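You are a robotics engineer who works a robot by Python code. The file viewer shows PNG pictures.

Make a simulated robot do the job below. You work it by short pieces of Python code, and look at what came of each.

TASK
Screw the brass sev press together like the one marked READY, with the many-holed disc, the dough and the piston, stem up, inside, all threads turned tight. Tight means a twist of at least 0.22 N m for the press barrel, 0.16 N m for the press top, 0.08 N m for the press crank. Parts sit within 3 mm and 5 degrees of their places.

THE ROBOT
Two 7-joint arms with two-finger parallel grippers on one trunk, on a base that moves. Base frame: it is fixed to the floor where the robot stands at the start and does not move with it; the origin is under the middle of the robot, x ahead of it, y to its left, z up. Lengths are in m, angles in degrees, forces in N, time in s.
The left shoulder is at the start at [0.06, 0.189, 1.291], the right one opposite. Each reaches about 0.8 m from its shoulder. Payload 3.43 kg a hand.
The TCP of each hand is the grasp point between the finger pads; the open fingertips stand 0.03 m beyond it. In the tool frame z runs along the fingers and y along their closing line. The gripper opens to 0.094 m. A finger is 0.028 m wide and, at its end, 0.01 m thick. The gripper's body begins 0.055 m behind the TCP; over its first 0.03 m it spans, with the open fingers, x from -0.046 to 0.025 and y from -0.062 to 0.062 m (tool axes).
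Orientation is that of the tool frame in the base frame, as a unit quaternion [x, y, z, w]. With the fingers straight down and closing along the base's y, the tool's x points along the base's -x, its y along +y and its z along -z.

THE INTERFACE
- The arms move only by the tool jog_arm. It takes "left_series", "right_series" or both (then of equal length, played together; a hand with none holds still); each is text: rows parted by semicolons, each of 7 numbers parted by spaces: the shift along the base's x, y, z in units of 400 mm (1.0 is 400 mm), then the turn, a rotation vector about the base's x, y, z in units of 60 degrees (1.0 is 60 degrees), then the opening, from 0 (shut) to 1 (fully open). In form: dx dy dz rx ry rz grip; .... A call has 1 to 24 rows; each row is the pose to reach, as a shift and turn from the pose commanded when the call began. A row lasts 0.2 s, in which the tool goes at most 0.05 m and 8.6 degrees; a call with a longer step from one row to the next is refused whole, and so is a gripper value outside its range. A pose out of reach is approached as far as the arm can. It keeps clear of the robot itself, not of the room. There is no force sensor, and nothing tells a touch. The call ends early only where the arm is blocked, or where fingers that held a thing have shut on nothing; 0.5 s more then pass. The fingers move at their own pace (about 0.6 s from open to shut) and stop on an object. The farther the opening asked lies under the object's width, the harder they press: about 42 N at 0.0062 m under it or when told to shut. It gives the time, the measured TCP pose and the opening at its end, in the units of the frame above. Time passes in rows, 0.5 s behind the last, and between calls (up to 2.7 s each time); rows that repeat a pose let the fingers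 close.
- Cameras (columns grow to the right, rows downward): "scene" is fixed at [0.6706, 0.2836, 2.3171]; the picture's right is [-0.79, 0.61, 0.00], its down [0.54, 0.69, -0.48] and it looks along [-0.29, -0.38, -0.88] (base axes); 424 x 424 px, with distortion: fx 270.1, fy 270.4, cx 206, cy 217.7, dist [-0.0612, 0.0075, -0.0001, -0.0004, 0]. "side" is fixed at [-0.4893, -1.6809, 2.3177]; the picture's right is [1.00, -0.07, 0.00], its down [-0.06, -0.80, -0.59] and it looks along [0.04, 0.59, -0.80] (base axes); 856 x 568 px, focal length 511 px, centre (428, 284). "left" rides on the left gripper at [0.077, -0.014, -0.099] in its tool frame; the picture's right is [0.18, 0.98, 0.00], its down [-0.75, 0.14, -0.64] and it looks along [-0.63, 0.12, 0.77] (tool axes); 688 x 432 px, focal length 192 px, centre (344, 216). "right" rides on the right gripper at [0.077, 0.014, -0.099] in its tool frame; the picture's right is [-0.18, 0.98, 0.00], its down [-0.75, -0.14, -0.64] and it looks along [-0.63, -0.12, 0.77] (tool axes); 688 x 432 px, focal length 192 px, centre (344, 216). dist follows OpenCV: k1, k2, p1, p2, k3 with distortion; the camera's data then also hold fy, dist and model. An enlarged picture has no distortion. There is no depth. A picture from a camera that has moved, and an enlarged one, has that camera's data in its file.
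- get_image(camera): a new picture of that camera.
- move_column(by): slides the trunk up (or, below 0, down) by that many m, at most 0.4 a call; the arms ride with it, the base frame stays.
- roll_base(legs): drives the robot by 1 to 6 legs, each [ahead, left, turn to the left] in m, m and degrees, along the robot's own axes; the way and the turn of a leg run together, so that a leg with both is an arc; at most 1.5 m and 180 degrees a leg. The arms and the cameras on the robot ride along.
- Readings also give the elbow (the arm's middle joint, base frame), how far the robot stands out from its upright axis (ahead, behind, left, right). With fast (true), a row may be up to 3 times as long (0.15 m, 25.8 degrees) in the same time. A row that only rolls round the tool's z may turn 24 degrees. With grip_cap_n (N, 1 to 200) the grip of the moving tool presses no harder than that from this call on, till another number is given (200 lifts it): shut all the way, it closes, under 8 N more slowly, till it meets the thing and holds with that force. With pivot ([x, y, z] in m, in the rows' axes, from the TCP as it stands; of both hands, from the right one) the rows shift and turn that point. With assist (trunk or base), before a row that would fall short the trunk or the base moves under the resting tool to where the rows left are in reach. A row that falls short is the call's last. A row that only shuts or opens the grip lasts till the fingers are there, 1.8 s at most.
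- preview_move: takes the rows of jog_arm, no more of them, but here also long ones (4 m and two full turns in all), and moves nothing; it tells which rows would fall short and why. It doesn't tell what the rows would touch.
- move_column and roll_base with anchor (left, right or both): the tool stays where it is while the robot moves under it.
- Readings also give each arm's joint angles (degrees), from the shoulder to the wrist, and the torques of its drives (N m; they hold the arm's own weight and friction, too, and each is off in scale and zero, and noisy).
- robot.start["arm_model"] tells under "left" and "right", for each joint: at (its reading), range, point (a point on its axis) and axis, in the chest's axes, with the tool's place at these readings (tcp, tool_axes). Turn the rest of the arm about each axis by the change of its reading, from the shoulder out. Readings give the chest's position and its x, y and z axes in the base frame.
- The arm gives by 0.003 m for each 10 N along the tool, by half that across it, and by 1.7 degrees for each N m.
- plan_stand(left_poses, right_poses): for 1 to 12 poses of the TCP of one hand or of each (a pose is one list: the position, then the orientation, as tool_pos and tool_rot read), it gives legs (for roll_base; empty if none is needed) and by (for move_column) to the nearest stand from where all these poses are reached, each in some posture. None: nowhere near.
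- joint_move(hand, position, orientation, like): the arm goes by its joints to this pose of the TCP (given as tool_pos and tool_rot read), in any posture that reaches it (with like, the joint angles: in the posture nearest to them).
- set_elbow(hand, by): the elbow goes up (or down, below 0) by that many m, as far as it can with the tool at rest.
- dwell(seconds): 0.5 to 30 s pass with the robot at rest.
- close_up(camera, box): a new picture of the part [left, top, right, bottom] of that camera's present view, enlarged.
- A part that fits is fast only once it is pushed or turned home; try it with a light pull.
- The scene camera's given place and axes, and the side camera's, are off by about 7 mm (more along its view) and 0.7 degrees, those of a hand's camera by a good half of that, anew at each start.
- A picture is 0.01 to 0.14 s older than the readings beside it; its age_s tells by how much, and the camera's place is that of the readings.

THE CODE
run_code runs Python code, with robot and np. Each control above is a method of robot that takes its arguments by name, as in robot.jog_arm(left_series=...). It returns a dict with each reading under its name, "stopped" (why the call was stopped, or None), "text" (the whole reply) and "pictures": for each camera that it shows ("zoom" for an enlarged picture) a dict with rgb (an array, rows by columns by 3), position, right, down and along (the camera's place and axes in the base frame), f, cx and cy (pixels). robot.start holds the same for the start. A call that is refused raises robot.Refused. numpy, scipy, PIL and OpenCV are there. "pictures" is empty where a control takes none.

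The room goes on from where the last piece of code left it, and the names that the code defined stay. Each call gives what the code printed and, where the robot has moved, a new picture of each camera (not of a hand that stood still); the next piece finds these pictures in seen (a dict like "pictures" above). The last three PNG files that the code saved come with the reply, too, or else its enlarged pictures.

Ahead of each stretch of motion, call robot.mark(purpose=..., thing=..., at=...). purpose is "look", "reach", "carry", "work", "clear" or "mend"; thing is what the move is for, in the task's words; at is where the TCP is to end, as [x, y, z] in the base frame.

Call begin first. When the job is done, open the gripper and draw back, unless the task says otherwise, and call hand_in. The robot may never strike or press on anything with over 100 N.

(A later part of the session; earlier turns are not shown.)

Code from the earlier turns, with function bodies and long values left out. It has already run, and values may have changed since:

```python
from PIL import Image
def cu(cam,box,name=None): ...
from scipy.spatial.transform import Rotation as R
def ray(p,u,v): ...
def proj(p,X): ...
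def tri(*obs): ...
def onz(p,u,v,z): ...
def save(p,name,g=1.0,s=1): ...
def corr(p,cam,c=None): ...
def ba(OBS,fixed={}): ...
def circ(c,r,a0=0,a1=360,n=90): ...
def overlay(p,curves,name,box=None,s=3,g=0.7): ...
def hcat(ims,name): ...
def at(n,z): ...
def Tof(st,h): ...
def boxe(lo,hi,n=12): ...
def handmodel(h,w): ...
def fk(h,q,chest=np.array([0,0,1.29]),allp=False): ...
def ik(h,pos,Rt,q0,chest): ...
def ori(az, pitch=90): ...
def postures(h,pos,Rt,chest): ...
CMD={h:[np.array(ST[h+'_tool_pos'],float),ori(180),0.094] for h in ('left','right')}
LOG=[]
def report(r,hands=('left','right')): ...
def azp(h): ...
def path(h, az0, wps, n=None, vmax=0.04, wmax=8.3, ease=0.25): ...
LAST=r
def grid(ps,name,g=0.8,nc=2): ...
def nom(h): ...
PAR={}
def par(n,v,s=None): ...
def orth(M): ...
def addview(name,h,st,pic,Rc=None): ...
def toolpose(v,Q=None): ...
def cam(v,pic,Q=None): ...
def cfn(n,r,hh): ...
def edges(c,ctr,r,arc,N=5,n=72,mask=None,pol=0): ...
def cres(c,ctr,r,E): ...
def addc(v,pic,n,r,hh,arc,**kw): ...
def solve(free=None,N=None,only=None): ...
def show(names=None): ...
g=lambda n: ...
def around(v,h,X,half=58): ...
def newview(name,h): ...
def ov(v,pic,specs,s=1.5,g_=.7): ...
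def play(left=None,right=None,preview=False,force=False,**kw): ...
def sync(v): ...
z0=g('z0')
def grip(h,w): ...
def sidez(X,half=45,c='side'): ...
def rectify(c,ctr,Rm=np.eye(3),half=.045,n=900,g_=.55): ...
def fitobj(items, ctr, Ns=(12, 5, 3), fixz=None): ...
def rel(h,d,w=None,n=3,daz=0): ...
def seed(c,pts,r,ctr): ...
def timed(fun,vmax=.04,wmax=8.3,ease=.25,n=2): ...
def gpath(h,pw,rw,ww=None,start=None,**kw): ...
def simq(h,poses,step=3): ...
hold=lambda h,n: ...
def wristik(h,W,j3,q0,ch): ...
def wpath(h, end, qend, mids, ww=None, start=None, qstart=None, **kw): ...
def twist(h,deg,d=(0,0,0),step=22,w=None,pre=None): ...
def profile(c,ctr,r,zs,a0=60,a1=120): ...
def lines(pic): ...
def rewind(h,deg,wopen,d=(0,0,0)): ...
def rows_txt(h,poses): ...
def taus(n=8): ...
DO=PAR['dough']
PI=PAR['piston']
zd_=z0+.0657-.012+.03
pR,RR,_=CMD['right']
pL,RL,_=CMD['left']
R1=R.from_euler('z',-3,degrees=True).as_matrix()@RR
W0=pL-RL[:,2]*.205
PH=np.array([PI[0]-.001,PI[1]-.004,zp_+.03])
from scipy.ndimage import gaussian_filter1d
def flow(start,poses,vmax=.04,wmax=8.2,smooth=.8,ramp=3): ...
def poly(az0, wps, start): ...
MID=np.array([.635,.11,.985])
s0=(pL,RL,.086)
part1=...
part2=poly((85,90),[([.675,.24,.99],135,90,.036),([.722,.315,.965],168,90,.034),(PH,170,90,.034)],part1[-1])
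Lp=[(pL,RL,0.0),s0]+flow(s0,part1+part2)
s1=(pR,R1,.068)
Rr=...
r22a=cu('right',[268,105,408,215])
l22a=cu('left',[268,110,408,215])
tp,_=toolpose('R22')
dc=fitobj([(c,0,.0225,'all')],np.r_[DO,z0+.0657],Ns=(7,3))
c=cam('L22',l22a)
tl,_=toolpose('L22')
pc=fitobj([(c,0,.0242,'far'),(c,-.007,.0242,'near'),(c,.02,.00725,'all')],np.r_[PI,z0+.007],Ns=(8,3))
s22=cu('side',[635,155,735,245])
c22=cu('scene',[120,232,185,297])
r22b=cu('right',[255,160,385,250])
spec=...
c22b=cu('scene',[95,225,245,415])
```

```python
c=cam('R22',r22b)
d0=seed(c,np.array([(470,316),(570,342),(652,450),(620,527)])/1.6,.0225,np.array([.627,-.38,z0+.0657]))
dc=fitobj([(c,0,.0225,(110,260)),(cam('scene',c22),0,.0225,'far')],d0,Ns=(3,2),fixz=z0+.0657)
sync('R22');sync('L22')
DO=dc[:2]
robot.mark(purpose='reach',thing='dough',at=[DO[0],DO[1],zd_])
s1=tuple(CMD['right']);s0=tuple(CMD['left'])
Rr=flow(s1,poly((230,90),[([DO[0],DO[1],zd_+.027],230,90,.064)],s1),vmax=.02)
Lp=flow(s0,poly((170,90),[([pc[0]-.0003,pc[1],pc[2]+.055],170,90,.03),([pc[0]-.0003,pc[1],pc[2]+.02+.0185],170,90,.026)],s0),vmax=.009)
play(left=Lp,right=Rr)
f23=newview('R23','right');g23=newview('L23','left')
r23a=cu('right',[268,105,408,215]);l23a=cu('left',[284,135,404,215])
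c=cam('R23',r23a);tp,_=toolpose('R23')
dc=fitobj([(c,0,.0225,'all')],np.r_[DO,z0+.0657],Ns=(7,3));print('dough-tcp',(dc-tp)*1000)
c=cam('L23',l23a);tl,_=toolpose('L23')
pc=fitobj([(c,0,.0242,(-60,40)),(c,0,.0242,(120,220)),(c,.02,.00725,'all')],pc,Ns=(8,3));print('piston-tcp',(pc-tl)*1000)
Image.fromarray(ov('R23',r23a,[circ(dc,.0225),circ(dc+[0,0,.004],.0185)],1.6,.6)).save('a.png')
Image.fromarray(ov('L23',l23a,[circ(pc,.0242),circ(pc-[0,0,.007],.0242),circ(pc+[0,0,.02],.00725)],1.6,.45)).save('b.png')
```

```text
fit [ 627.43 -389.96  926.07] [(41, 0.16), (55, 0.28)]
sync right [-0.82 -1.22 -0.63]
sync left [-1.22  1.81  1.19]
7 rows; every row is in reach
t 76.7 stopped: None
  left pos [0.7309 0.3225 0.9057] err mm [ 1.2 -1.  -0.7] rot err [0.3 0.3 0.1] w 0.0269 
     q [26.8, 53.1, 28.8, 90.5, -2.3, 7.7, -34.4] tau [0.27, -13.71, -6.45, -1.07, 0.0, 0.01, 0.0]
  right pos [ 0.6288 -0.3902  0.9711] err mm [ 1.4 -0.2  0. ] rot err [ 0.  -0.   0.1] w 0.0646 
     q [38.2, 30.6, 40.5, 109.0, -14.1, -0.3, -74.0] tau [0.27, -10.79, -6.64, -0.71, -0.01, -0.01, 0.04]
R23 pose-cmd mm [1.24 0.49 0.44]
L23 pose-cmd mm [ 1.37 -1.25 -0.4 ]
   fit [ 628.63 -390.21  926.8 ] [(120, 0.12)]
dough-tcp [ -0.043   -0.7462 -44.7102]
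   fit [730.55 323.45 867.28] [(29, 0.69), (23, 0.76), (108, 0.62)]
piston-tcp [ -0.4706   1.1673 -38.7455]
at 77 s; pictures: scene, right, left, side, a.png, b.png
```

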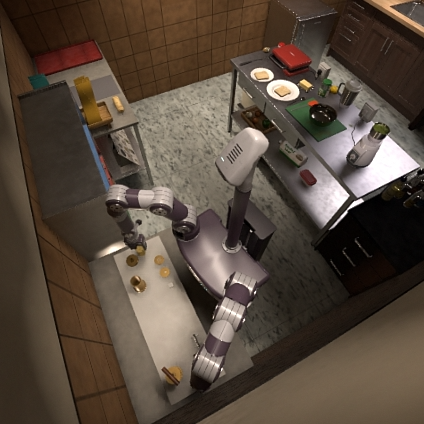

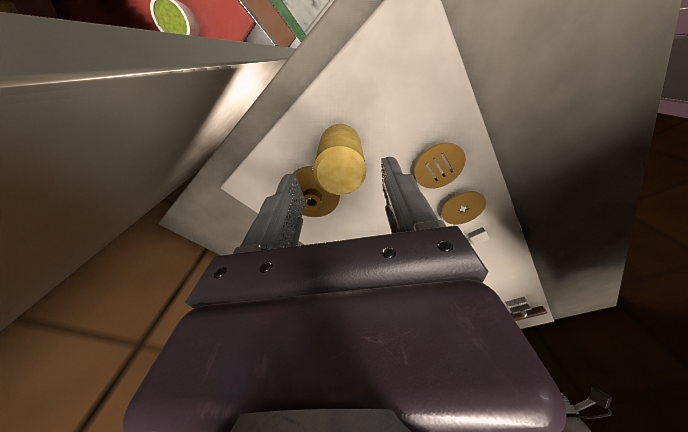

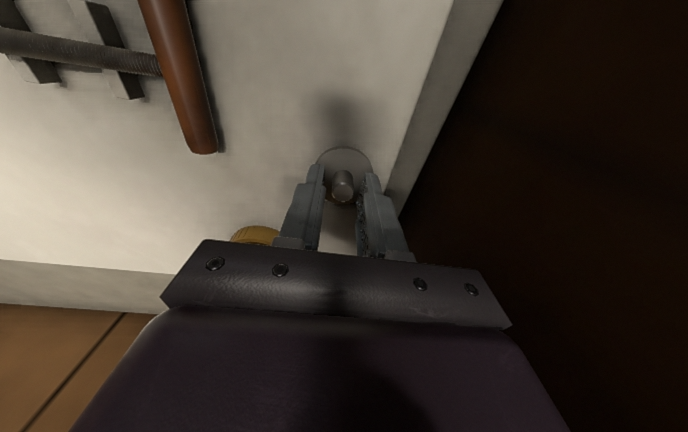

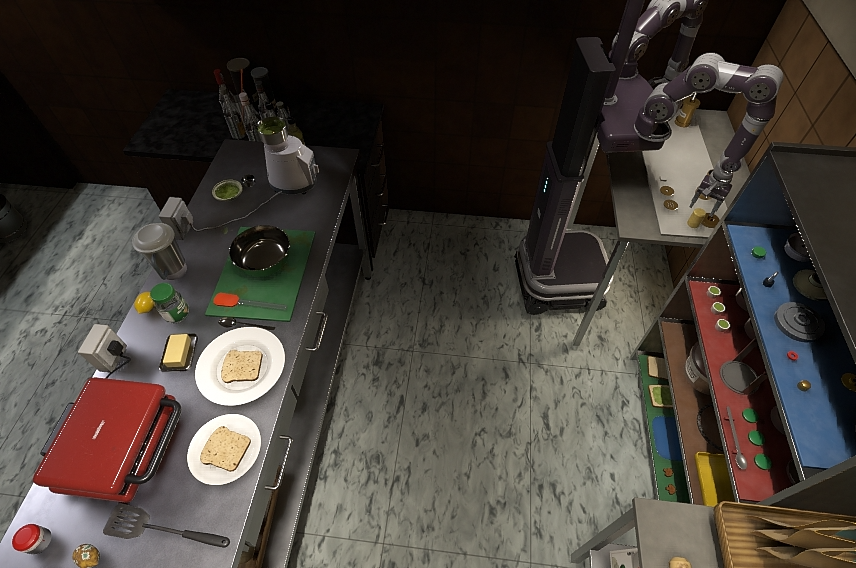

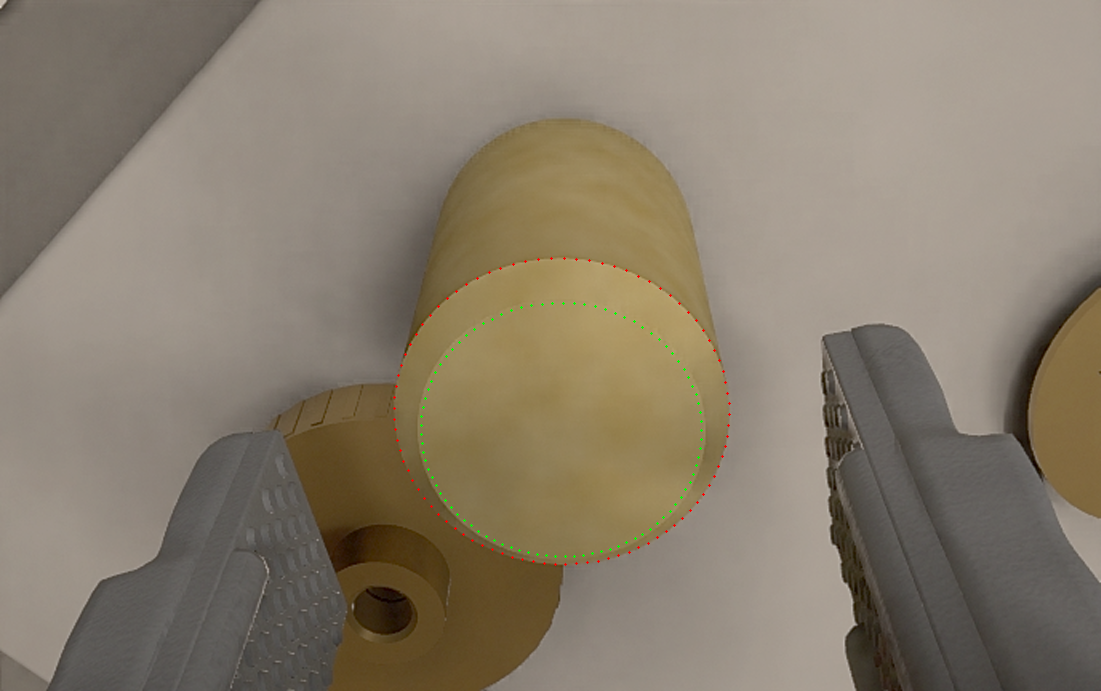

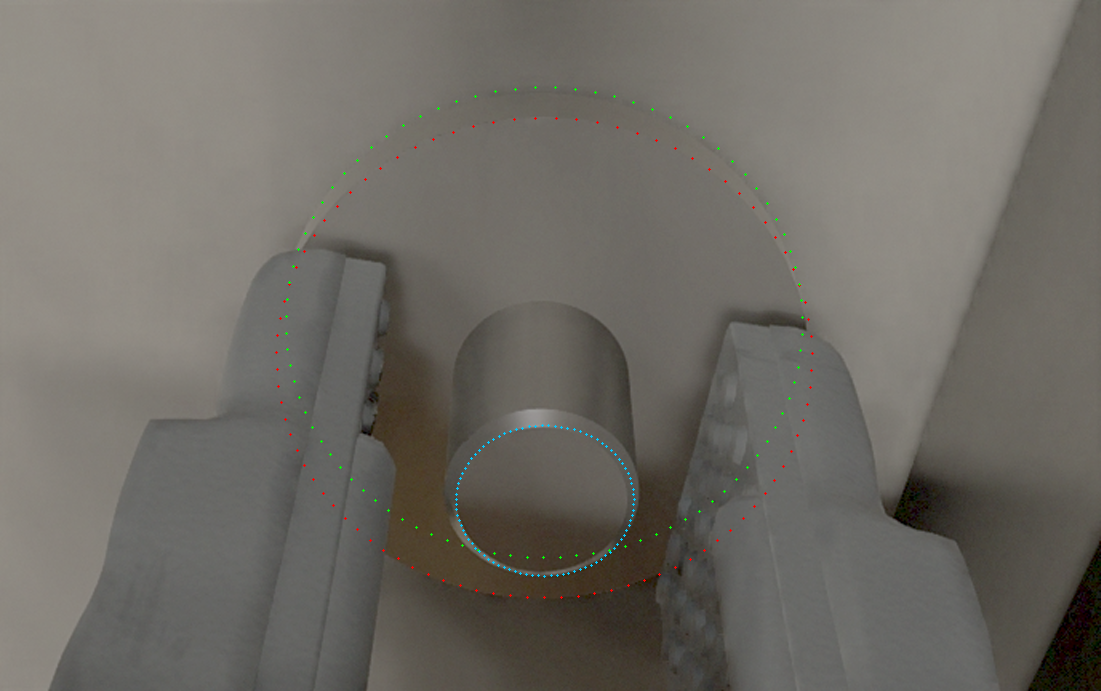

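```python
Rr=rel('right',[0,-.0006,-.027],w=.055,n=4);Lp=rel('left',[-.0003,.0009,0],w=.022,n=4)
play(left=Lp+[(Lp[-1][0],Lp[-1][1],0.0)],right=Rr+[(Rr[-1][0],Rr[-1][1],0.0)],grip_cap_n=10)
assert .041<LAST['right_width']<.047 and .013<LAST['left_width']<.018
AX=np.array([.735,-.229]);zt_=z0+.107
robot.mark(purpose='carry',thing='dough',at=[AX[0],AX[1],zt_+.036])
s1=tuple(CMD['right']);s0=tuple(CMD['left']);zh=zt_+.008+.0834
Rr=flow(s1,poly((230,90),[(s1[0]+[0,0,.04],230,90,0),([.675,-.315,zh+.016],250,90,0),([AX[0]-.001,AX[1],zh+.016],275,90,0),([AX[0]-.001,AX[1],zh],275,90,0)],s1),vmax=.025,smooth=.6)
Lp=flow(s0,poly((170,90),[(s0[0]+[-.002,-.004,.035],170,90,0),([.675,.235,.99],150,90,0),([.675,.09,1.03],115,90,0)],s0),vmax=.025,smooth=.6)
play(left=Lp,right=Rr)
f24=newview('R24','right');g24=newview('L24','left')
r24a=cu('right',[258,105,418,215])
c=cam('R24',r24a);tp,_=toolpose('R24')
dc=fitobj([(c,0,.0225,(215,335)),(c,0,.0225,(35,155)),(c,.004,.0185,'all')],tp+[0,0,-.0177],Ns=(7,3));print('dough-tcp',(dc-tp)*1000)
bc=fitobj([(c,0,.028,(165,200)),(c,0,.028,(350,385)),(c,0,.0258,(200,350))],np.r_[AX,zt_],Ns=(4,3),fixz=zt_);print('barrel-dough',(bc-dc)*1000)
spec=[circ(dc,.0225),circ(dc-[0,0,.0617],.0225),circ(bc,.028),circ(bc,.0258)]
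Image.fromarray(ov('R24',r24a,spec,2.2,.6)).save('a.png')
s24=sidez(np.r_[AX,zt_+.02],36);Image.fromarray(ov('side',s24,spec,1.2,.55)).save('b.png')
```

```text
5 rows; every row is in reach
t 79.0 stopped: None
  left pos [0.7295 0.3237 0.9061] err mm [ 0.1 -0.7 -0.3] rot err [ 0.5 -0.   0.1] w 0.0154 
     q [27.0, 52.9, 29.0, 90.7, -3.3, 7.1, -33.7] tau [-0.13, -13.75, -6.33, -1.05, -0.05, 0.05, 0.04]
  right pos [ 0.6285 -0.3891  0.9426] err mm [ 1.1  1.5 -1.5] rot err [-0.2  0.2  0.1] w 0.0447 
     q [38.2, 29.4, 52.4, 97.7, -14.2, 0.6, -74.0] tau [0.05, -10.69, -7.27, -0.83, -0.02, -0.05, -0.01]
15 rows; every row is in reach
t 82.5 stopped: None
  left pos [0.6749 0.0891 1.0279] err mm [-0.1 -0.9 -2.1] rot err [ 0.2 -0.3  0. ] w 0.0154 
     q [-15.0, 23.0, 32.3, 119.2, -2.6, 5.2, -47.3] tau [0.23, -9.41, -6.37, -0.82, 0.03, 0.03, -0.01]
  right pos [ 0.7358 -0.2282  1.0584] err mm [ 1.8  0.8 -0.4] rot err [ 0.2 -0.2 -0.2] w 0.0442 
     q [1.7, 26.2, 22.4, 114.2, 0.3, 17.0, -96.9] tau [0.7, -11.21, -7.61, -2.42, 0.08, -0.07, -0.02]
R24 pose-cmd mm [1.73 0.97 1.01]
L24 pose-cmd mm [-0.21 -1.31 -2.29]
   fit [ 735.59 -229.22 1045.83] [(40, 2.8), (26, 2.24), (107, 0.25)]
dough-tcp [ -0.1433  -1.1889 -13.9444]
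   fit [ 735.33 -228.36  967.37] [(12, 0.38), (9, 0.17), (50, 0.2)]
barrel-dough [ -0.2605   0.8579 -78.465 ]
at 82 s; pictures: scene, right, left, side, a.png, b.png
```

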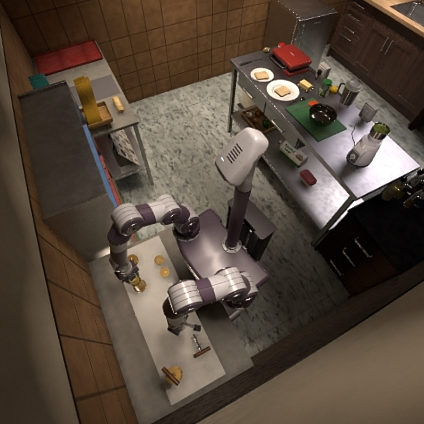

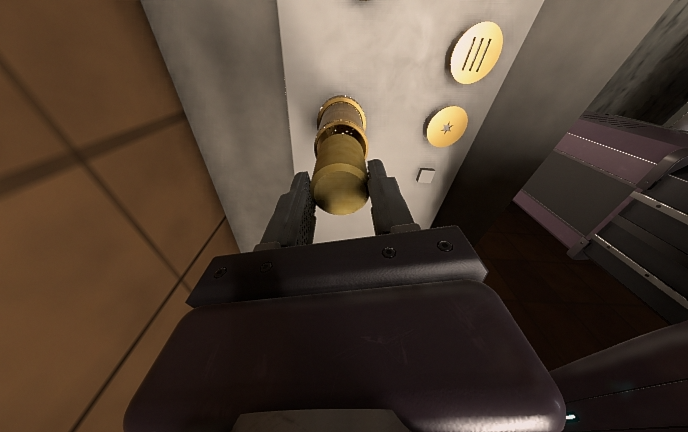

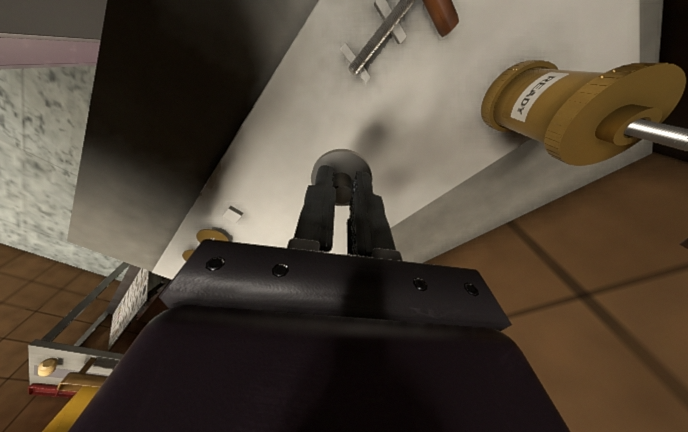

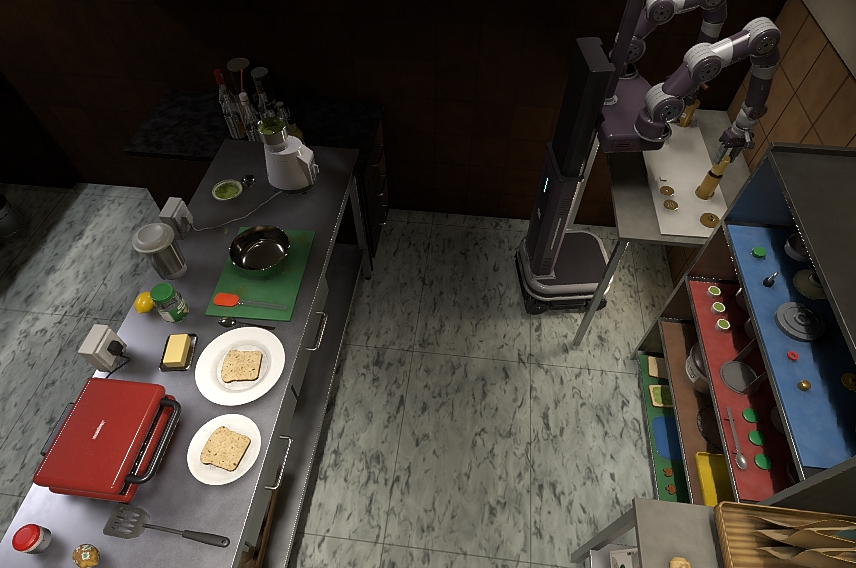

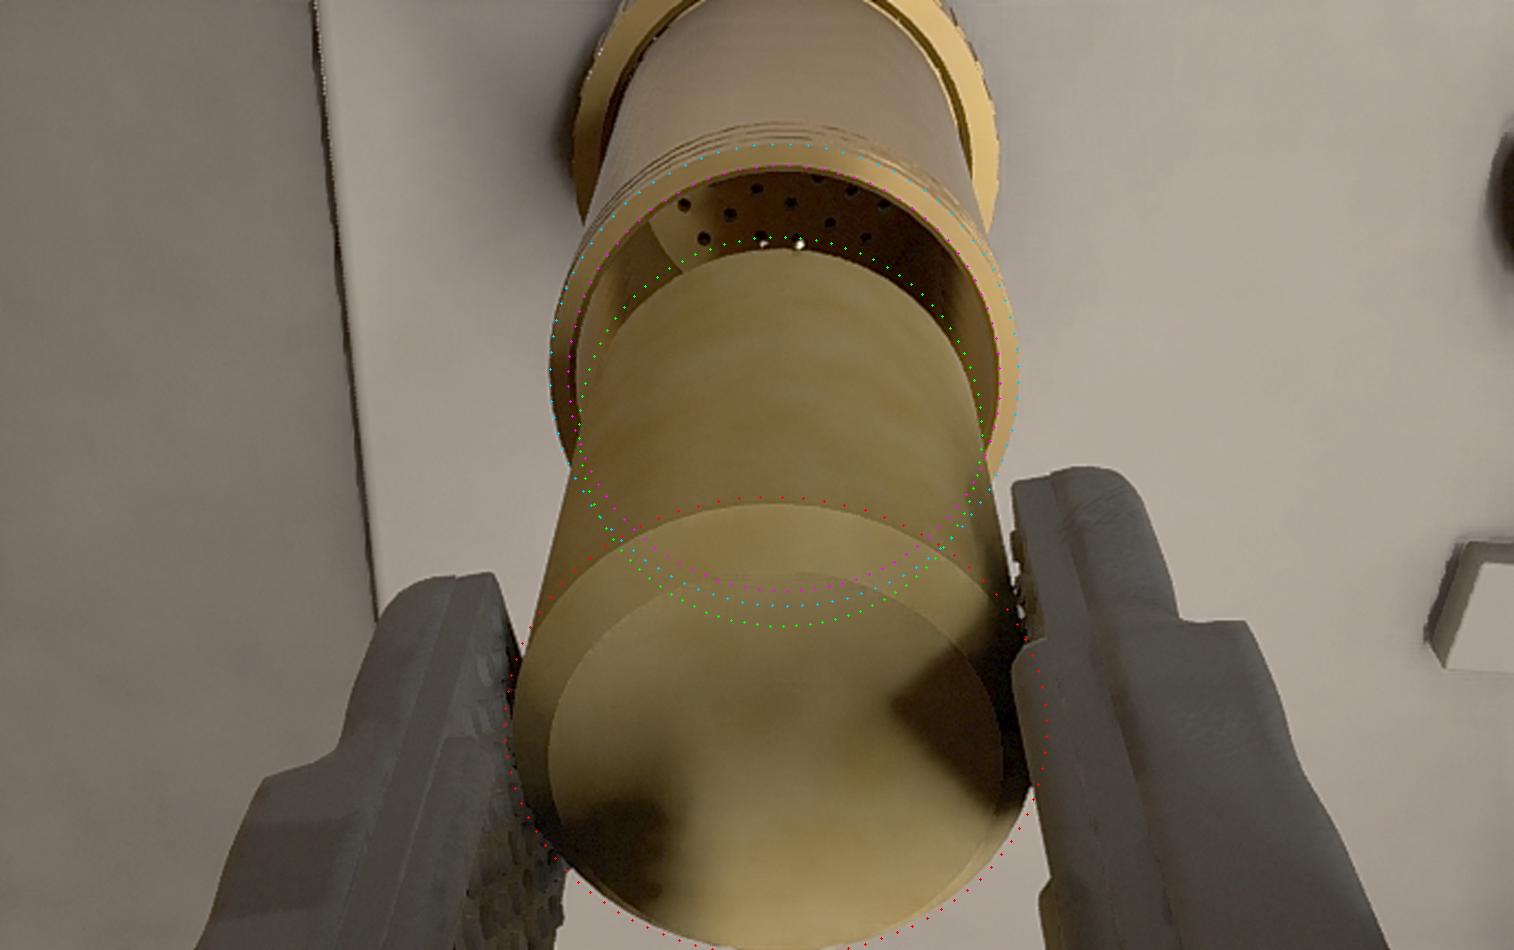

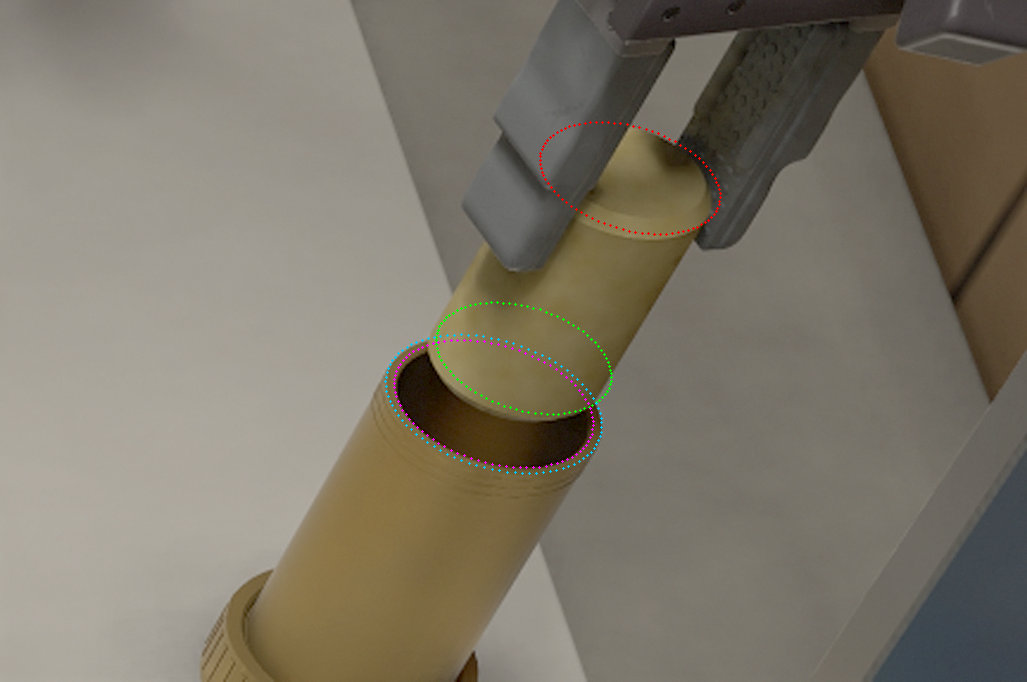

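```python
l24r=cu('left',[470,40,688,177]);l24c=cu('left',[330,0,470,88])
Rr=rel('right',[-.0003,-.0003,-.058],n=8)
play(right=Rr+[(Rr[-1][0],Rr[-1][1],.054)])
f25=newview('R25','right');r25a=cu('right',[258,105,418,215]);c=cam('R25',r25a);tp,_=toolpose('R25')
bc=fitobj([(c,0,.028,(35,150)),(c,0,.0258,(220,330))],np.r_[bc[:2],zt_],Ns=(5,3));print((bc-tp)*1000)
Image.fromarray(ov('R25',r25a,[circ(bc,.028),circ(bc-[0,0,.030],.0185),circ(bc-[0,0,.089],.034)],2,.5)).save('a.png')
```

```text
9 rows; every row is in reach
t 84.5 stopped: None
  right pos [ 0.7333 -0.2293  0.9998] err mm [-0.4  0.  -1. ] rot err [ 0.2  0.  -0.2] w 0.0544 
     q [1.9, 35.0, 26.4, 109.5, 0.7, 9.1, -97.4] tau [0.12, -12.29, -7.35, -1.82, -0.02, 0.02, 0.04]
R25 pose-cmd mm [ 0.29  0.28 -0.69]
   fit [ 735.29 -228.41  966.64] [(39, 0.04), (37, 0.24)]
[  1.3039   0.6084 -33.4397]
at 85 s; pictures: scene, right, side, a.png
```

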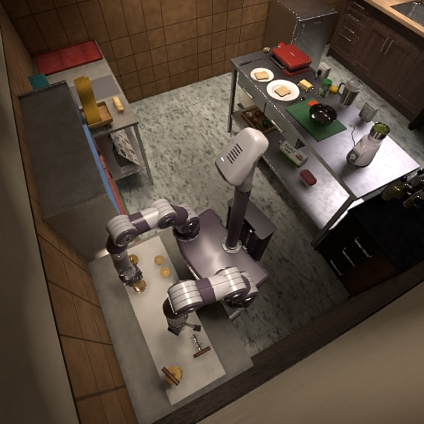

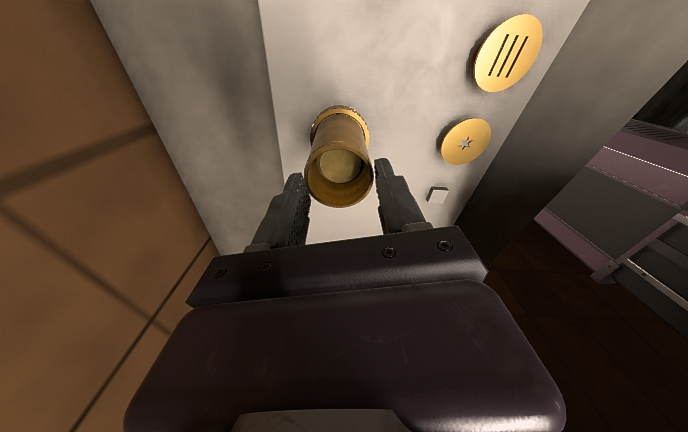

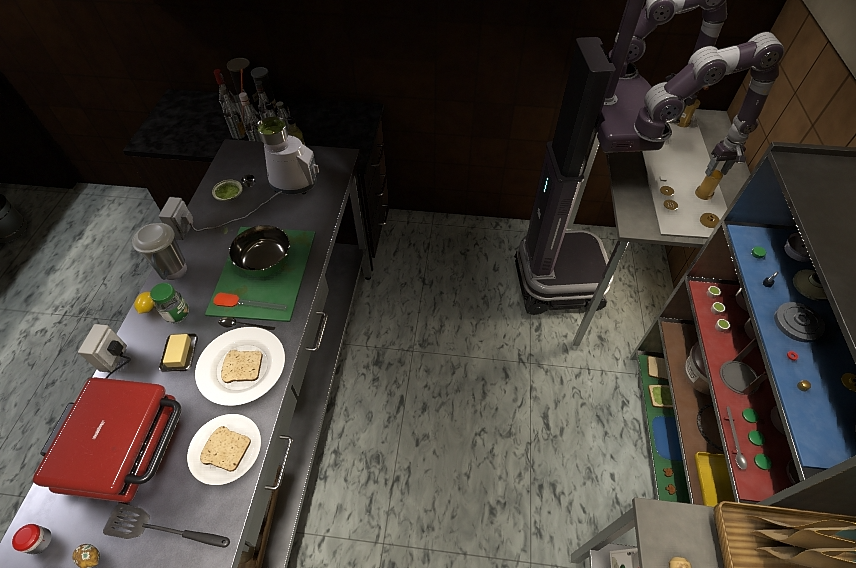

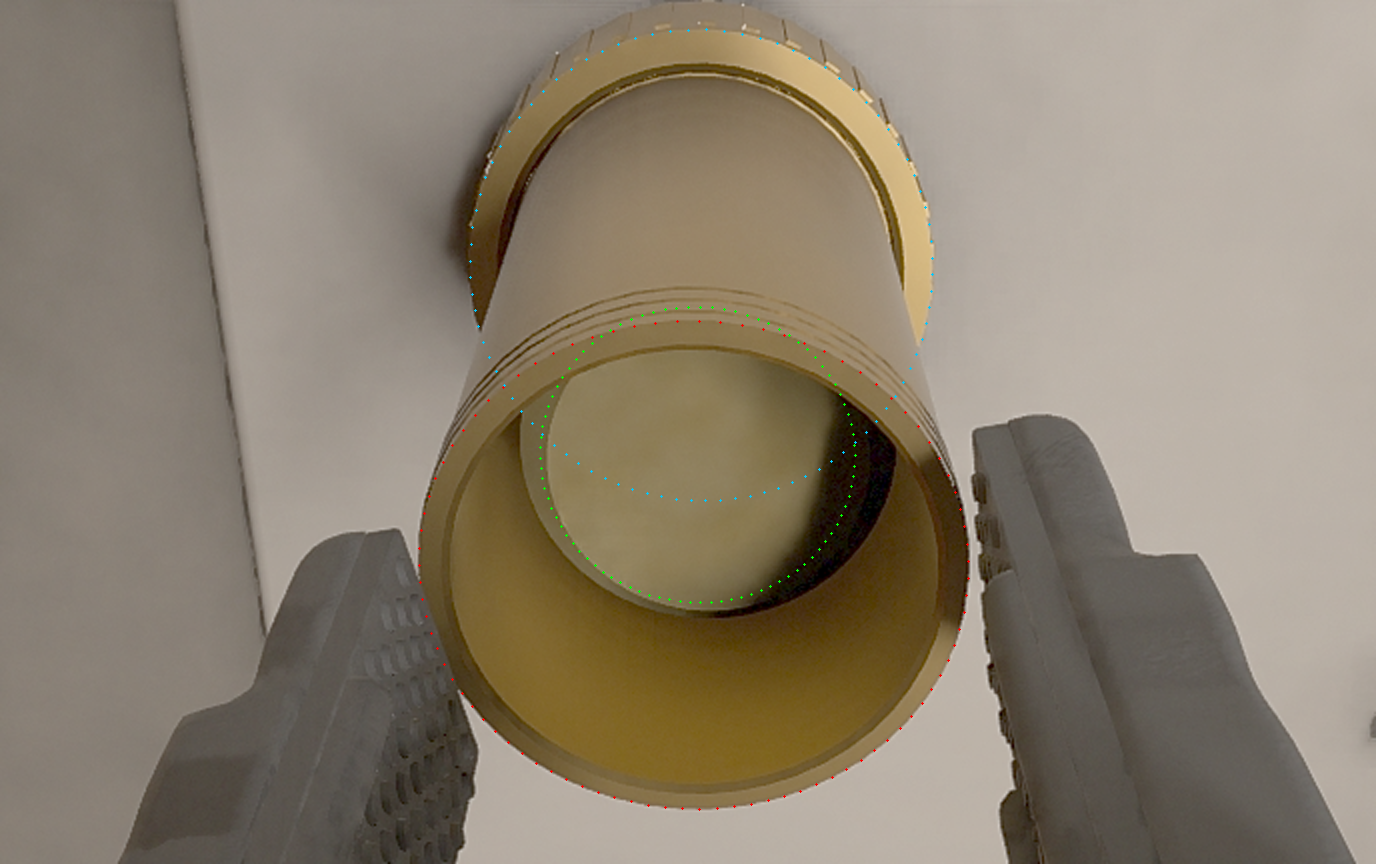

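```python
AX=np.array([.7353,-.2285]);TP=PAR['top'];zt_=z0+.1068
c25=cu('scene',[120,232,185,297]);tc=fitobj([(cam('scene',c25),0,.034,'far'),(cam('scene',c25),.013,.012,'all')],np.r_[TP,z0+.015],Ns=(3,),fixz=z0+.015)
s1=tuple(CMD['right']);s0=tuple(CMD['left']);zh=zt_+.008+.0457
Rr=flow(s1,poly((275,90),[(s1[0]+[0,-.004,.014],285,90,.06),([.718,-.30,1.005],320,90,.078),([TP[0],TP[1],.96],345,90,.084),([TP[0],TP[1],z0+.0345+.027],345,90,.084)],s1),vmax=.025,smooth=.6)
Lp=flow(s0,poly((115,90),[([AX[0],AX[1]+.001,zh+.022],70,90,0),([AX[0],AX[1]+.001,zh+.001],68,90,0)],s0),vmax=.027,smooth=.6)
robot.mark(purpose='carry',thing='piston',at=[AX[0],AX[1],zt_+.019])
print(len(Lp),len(Rr))
play(left=hold('left',1)+Lp,right=Rr)
f26=newview('R26','right');g26=newview('L26','left')
r26a=cu('right',[268,110,408,215]);l26a=cu('left',[284,120,404,215])
c=cam('R26',r26a);tp,_=toolpose('R26')
tc=fitobj([(c,0,.034,'far'),(c,-.015,.034,'near'),(c,.013,.012,'all')],np.r_[TP,z0+.015],Ns=(7,3));print('top-tcp',(tc-tp)*1000)
c=cam('L26',l26a);tl,_=toolpose('L26')
pc=fitobj([(c,0,.0242,(10,125)),(c,0,.0242,(225,270)),(c,-.007,.0242,(10,125))],tl+[0,0,-.0387],Ns=(4,3),fixz=tl[2]-.0387);print('piston-tcp',(pc-tl)*1000)
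bc=fitobj([(c,0,.028,(-20,160)),(c,0,.0258,(-20,160))],np.r_[AX,zt_],Ns=(5,3),fixz=zt_);print('barrel-piston',(bc-pc)*1000)
Image.fromarray(ov('R26',r26a,[circ(tc,.034),circ(tc+[0,0,.013],.012)],1.6,.6)).save('a.png')
spec=[circ(pc,.0242),circ(pc-[0,0,.007],.0242),circ(bc,.028),circ(bc,.0258),circ(pc+[0,0,.02],.007)]
Image.fromarray(ov('L26',l26a,spec,2.2,.45)).save('b.png')
s26=sidez(np.r_[AX,zt_+.02],30);Image.fromarray(ov('side',s26,spec,1.2,.55)).save('c.png')
```

```text
fit [ 695.59 -379.38  875.37] [(40, 0.05), (120, 0.24)]
16 14
17 rows; right hand would fall short: row 11 (row 11: joint 7 at its end (1 is at the shoulder); short by 0.011 m and 3.0 degrees; another posture of the arm reaches the last pose; with assist the robot looks for a place from which the rows are in reach)
Traceback (most recent call last):
  File "code48", line 9, in <module>
    play(left=hold('left',1)+Lp,right=Rr)
    ~~~~^^^^^^^^^^^^^^^^^^^^^^^^^^^^^^^^^
  File "code17", line 8, in play
    if 'every row is in reach' not in pv['text'] and not force: raise RuntimeError('not in reach')
                                                                ^^^^^^^^^^^^^^^^^^^^^^^^^^^^^^^^^^
RuntimeError: not in reach
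at 85 s; pictures: scene, side, 212_zoom.png
```

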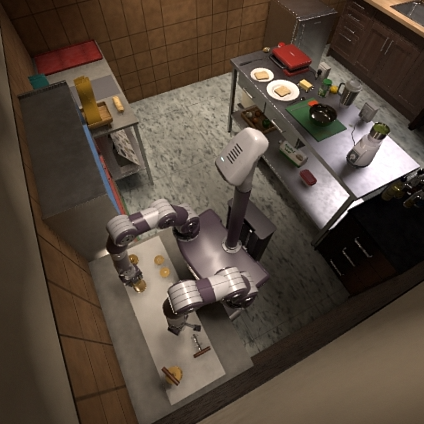

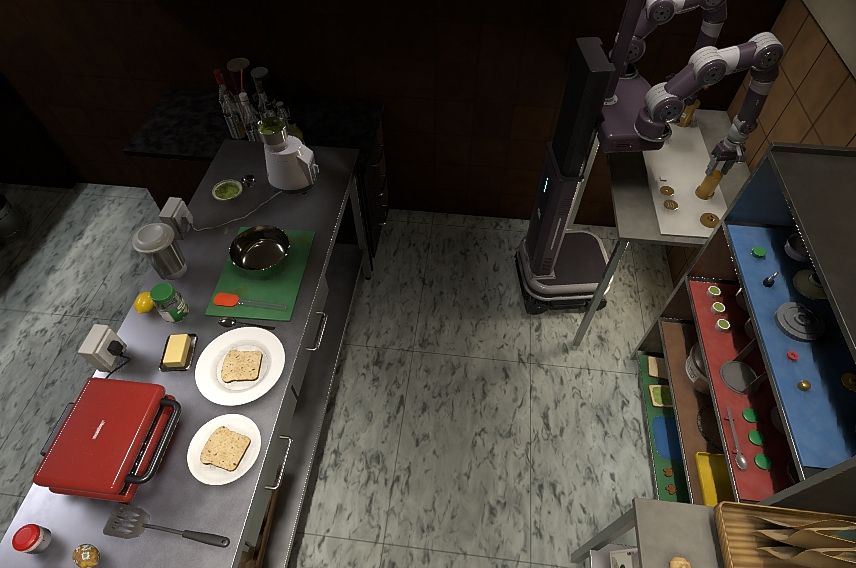

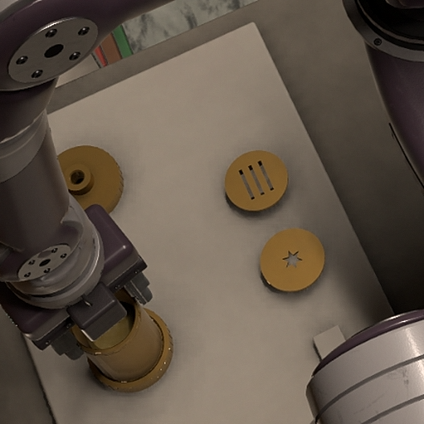

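```python
Rr=flow(s1,poly((275,90),[(s1[0]+[0,-.004,.014],280,90,.06),([.718,-.30,1.005],300,90,.078),([TP[0],TP[1],.96],312,90,.084),([TP[0],TP[1],z0+.0345+.027],312,90,.084)],s1),vmax=.025,smooth=.6)
robot.mark(purpose='carry',thing='piston',at=[AX[0],AX[1],zt_+.019])
play(left=hold('left',1)+Lp,right=Rr)
f26=newview('R26','right');g26=newview('L26','left')
r26a=cu('right',[268,110,408,215]);l26a=cu('left',[284,120,404,215])
c=cam('R26',r26a);tp,_=toolpose('R26')
tc=fitobj([(c,0,.034,'far'),(c,-.015,.034,'near'),(c,.013,.012,'all')],np.r_[TP,z0+.015],Ns=(7,3));print('top-tcp',(tc-tp)*1000)
c=cam('L26',l26a);tl,_=toolpose('L26')
pc=fitobj([(c,0,.0242,(10,125)),(c,0,.0242,(225,270)),(c,-.007,.0242,(10,125))],tl+[0,0,-.0387],Ns=(4,3),fixz=tl[2]-.0387);print('piston-tcp',(pc-tl)*1000)
bc=fitobj([(c,0,.028,(-20,160)),(c,0,.0258,(-20,160))],np.r_[AX,zt_],Ns=(5,3),fixz=zt_);print('barrel-piston',(bc-pc)*1000)
Image.fromarray(ov('R26',r26a,[circ(tc,.034),circ(tc+[0,0,.013],.012)],1.6,.6)).save('a.png')
spec=[circ(pc,.0242),circ(pc-[0,0,.007],.0242),circ(bc,.028),circ(bc,.0258),circ(pc+[0,0,.02],.007)]
Image.fromarray(ov('L26',l26a,spec,2.2,.45)).save('b.png')
s26=sidez(np.r_[AX,zt_+.02],30);Image.fromarray(ov('side',s26,spec,1.2,.55)).save('c.png')
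```

```text
17 rows; every row is in reach
t 89.1 stopped: None
  left pos [ 0.7358 -0.228   1.0201] err mm [ 0.5 -0.5 -1.8] rot err [-0.2 -0.4  0.6] w 0.0154 
     q [-50.0, 57.4, 11.5, 68.6, -0.5, 42.1, -61.2] tau [-0.09, -16.37, -9.5, -4.24, 0.03, 0.01, -0.01]
  right pos [ 0.6969 -0.3788  0.9214] err mm [ 1.3  0.6 -0.5] rot err [-0.  -0.1 -0. ] w 0.0848 
     q [29.0, 48.4, 29.4, 99.9, 1.8, 2.1, -162.7] tau [0.3, -12.96, -6.83, -1.16, 0.04, 0.03, 0.0]
R26 pose-cmd mm [ 1.29  0.35 -0.27]
L26 pose-cmd mm [ 0.37  0.07 -2.19]
   fit [ 695.09 -379.47  875.07] [(72, 0.21), (38, 0.39), (120, 0.24)]
top-tcp [ -1.7976  -0.3865 -46.5295]
   fit [ 735.81 -227.01  980.98] [(38, 0.48), (8, 2.09), (35, 1.96)]
piston-tcp [  0.1397   0.4231 -38.7   ]
   fit [ 734.94 -229.16  967.17] [(60, 0.43), (59, 0.45)]
barrel-piston [ -0.8745  -2.1562 -13.8116]
at 89 s; pictures: scene, right, left, side, a.png, b.png, c.png
```

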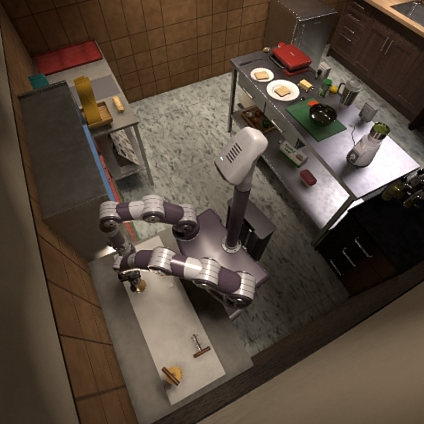

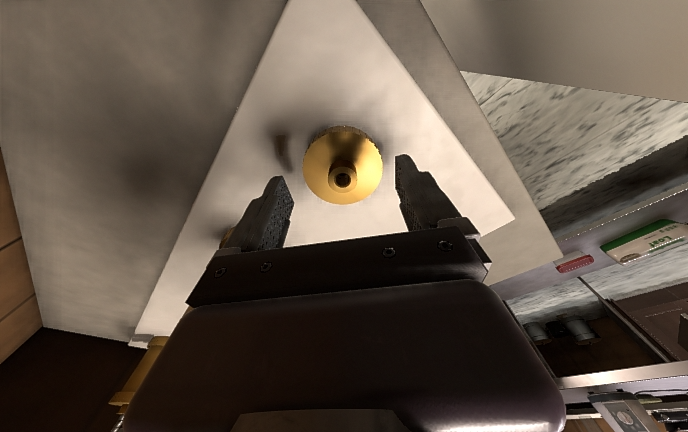

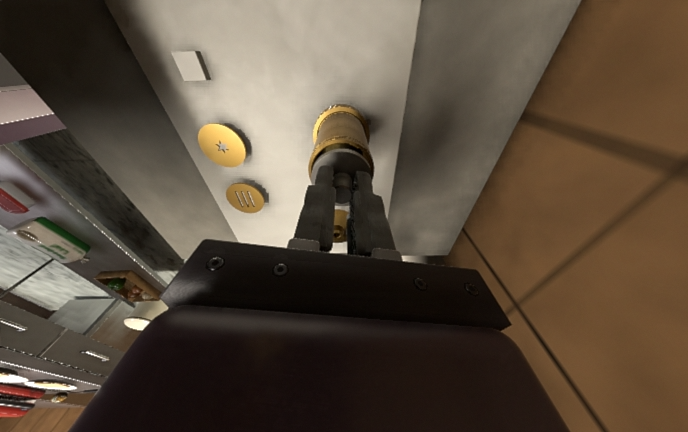

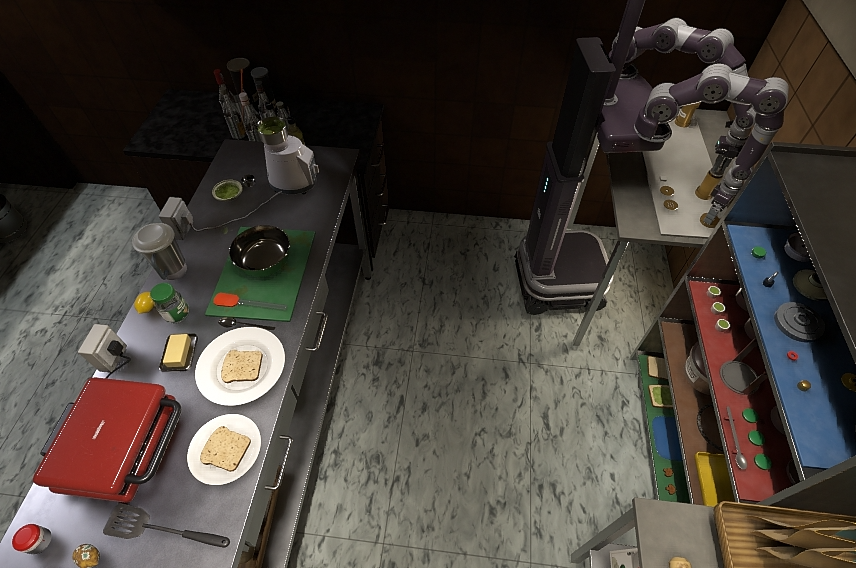

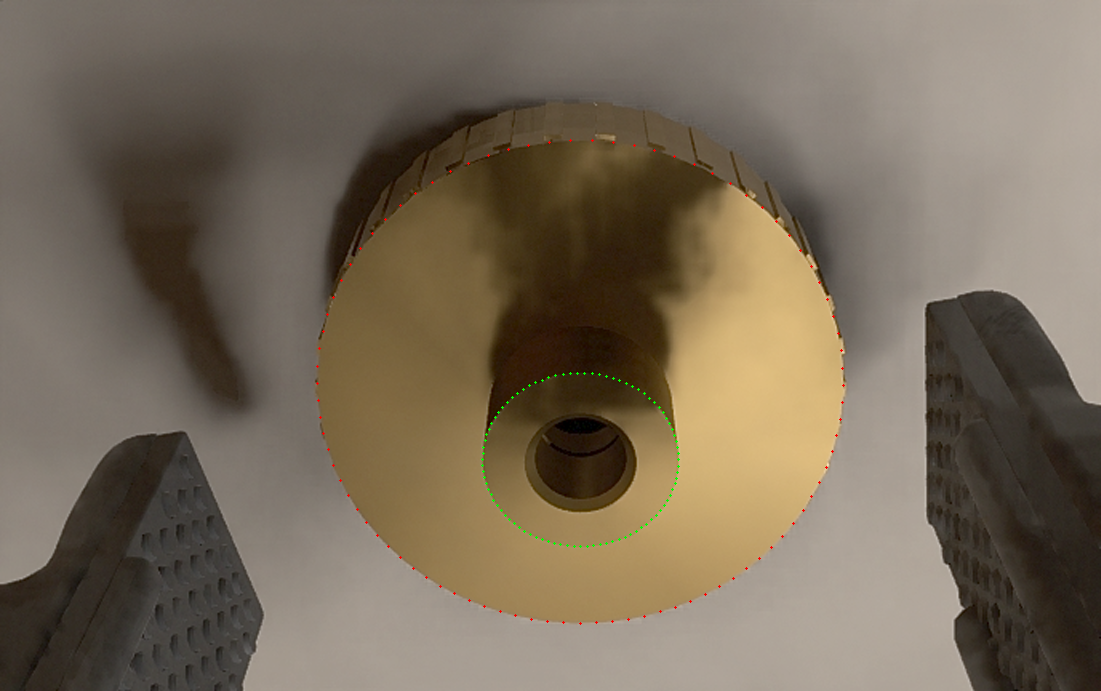

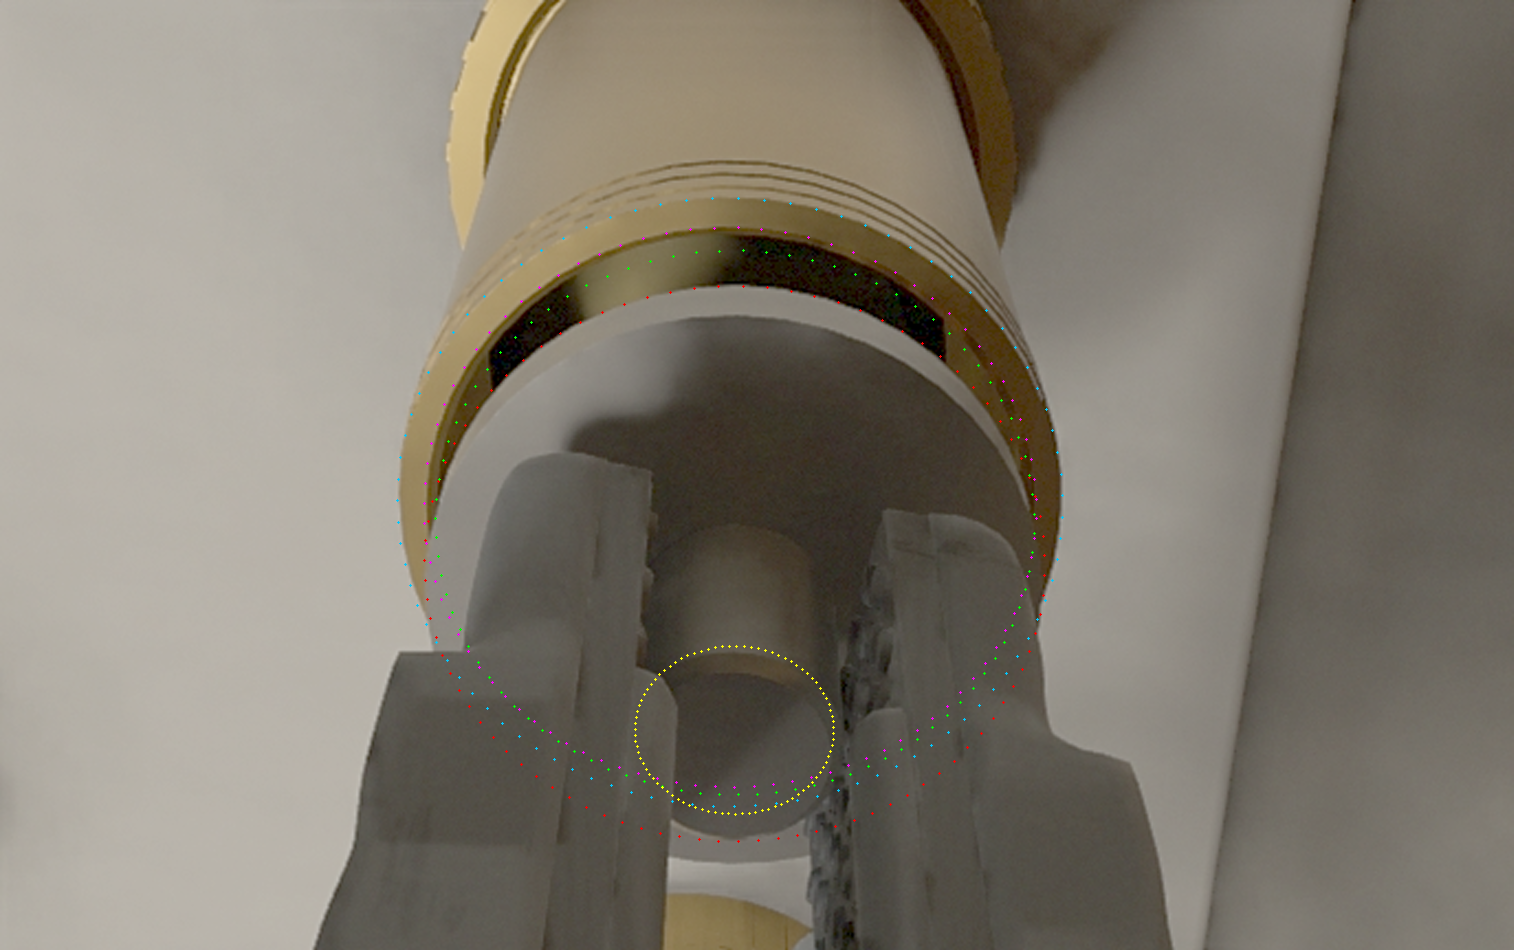

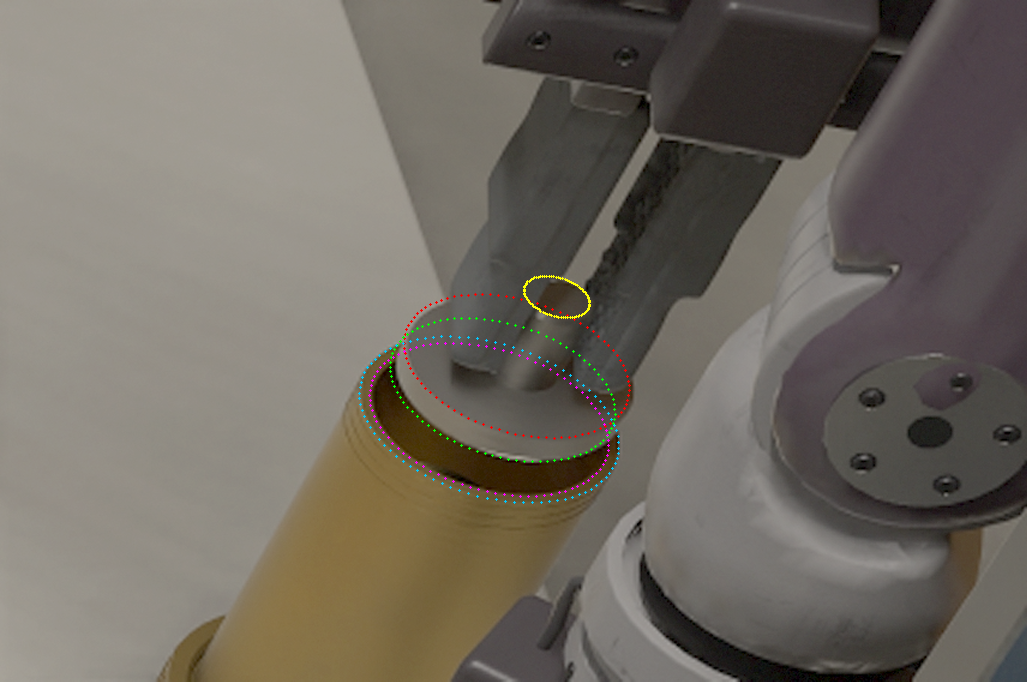

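```python
p0=seed(c,np.array([(735,316),(428,590),(740,862),(560,368),(930,385)])/2.2,.0242,pc);print(p0)
pc=fitobj([(c,0,.0242,(20,115)),(c,0,.0242,(236,260)),(c,0,.0242,(160,175)),(c,0,.0242,(-20,-5))],p0,Ns=(2,2));print('piston-tcp',(pc-tl)*1000)
bc=fitobj([(c,0,.028,(-40,178)),(c,0,.0258,(-10,150))],bc,Ns=(2,2));print('barrel-piston',(bc-pc)*1000)
spec=[circ(pc,.0242),circ(pc-[0,0,.006],.0242),circ(bc,.028),circ(bc,.0258),circ(pc+[0,0,.02],.007)]
Image.fromarray(ov('L26',l26a,spec,2.2,.45)).save('b.png')
cT=cam('left',l26a)
def onplane(c,u,v,ax,val):
    o,d=ray(c,u,v);return o+d*(val-o[ax])/d[ax]
for uv in [(652,470),(560,453),(505,490),(463,650),(398,654),(884,510),(1020,560),(1050,732),(1130,762)]: print(uv,(onplane(cT,uv[0]/2.2,uv[1]/2.2,0,.0135)*1000).round(1))
```

```text
[ 0.7352 -0.2295  0.9805]
   fit [ 735.29 -228.78  981.65] [(32, 0.17), (5, 0.12), (5, 0.41), (5, 0.41)]
piston-tcp [ -0.3801  -1.3512 -38.0287]
   fit [ 734.89 -229.5   966.07] [(72, 0.3), (54, 0.23)]
barrel-piston [ -0.403   -0.7156 -15.5819]
(652, 470) [13.5 -8.3 30.3]
(560, 453) [ 13.5 -14.9  30.6]
(505, 490) [ 13.5 -18.   23.7]
(463, 650) [ 13.5 -18.4   2.9]
(398, 654) [ 13.5 -22.    1.4]
(884, 510) [13.5  8.3 30.1]
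(1020, 560) [13.5 17.9 25.9]
(1050, 732) [13.5 17.3  3.9]
(1130, 762) [13.5 22.1  1.9]
at 89 s; pictures: b.png
```

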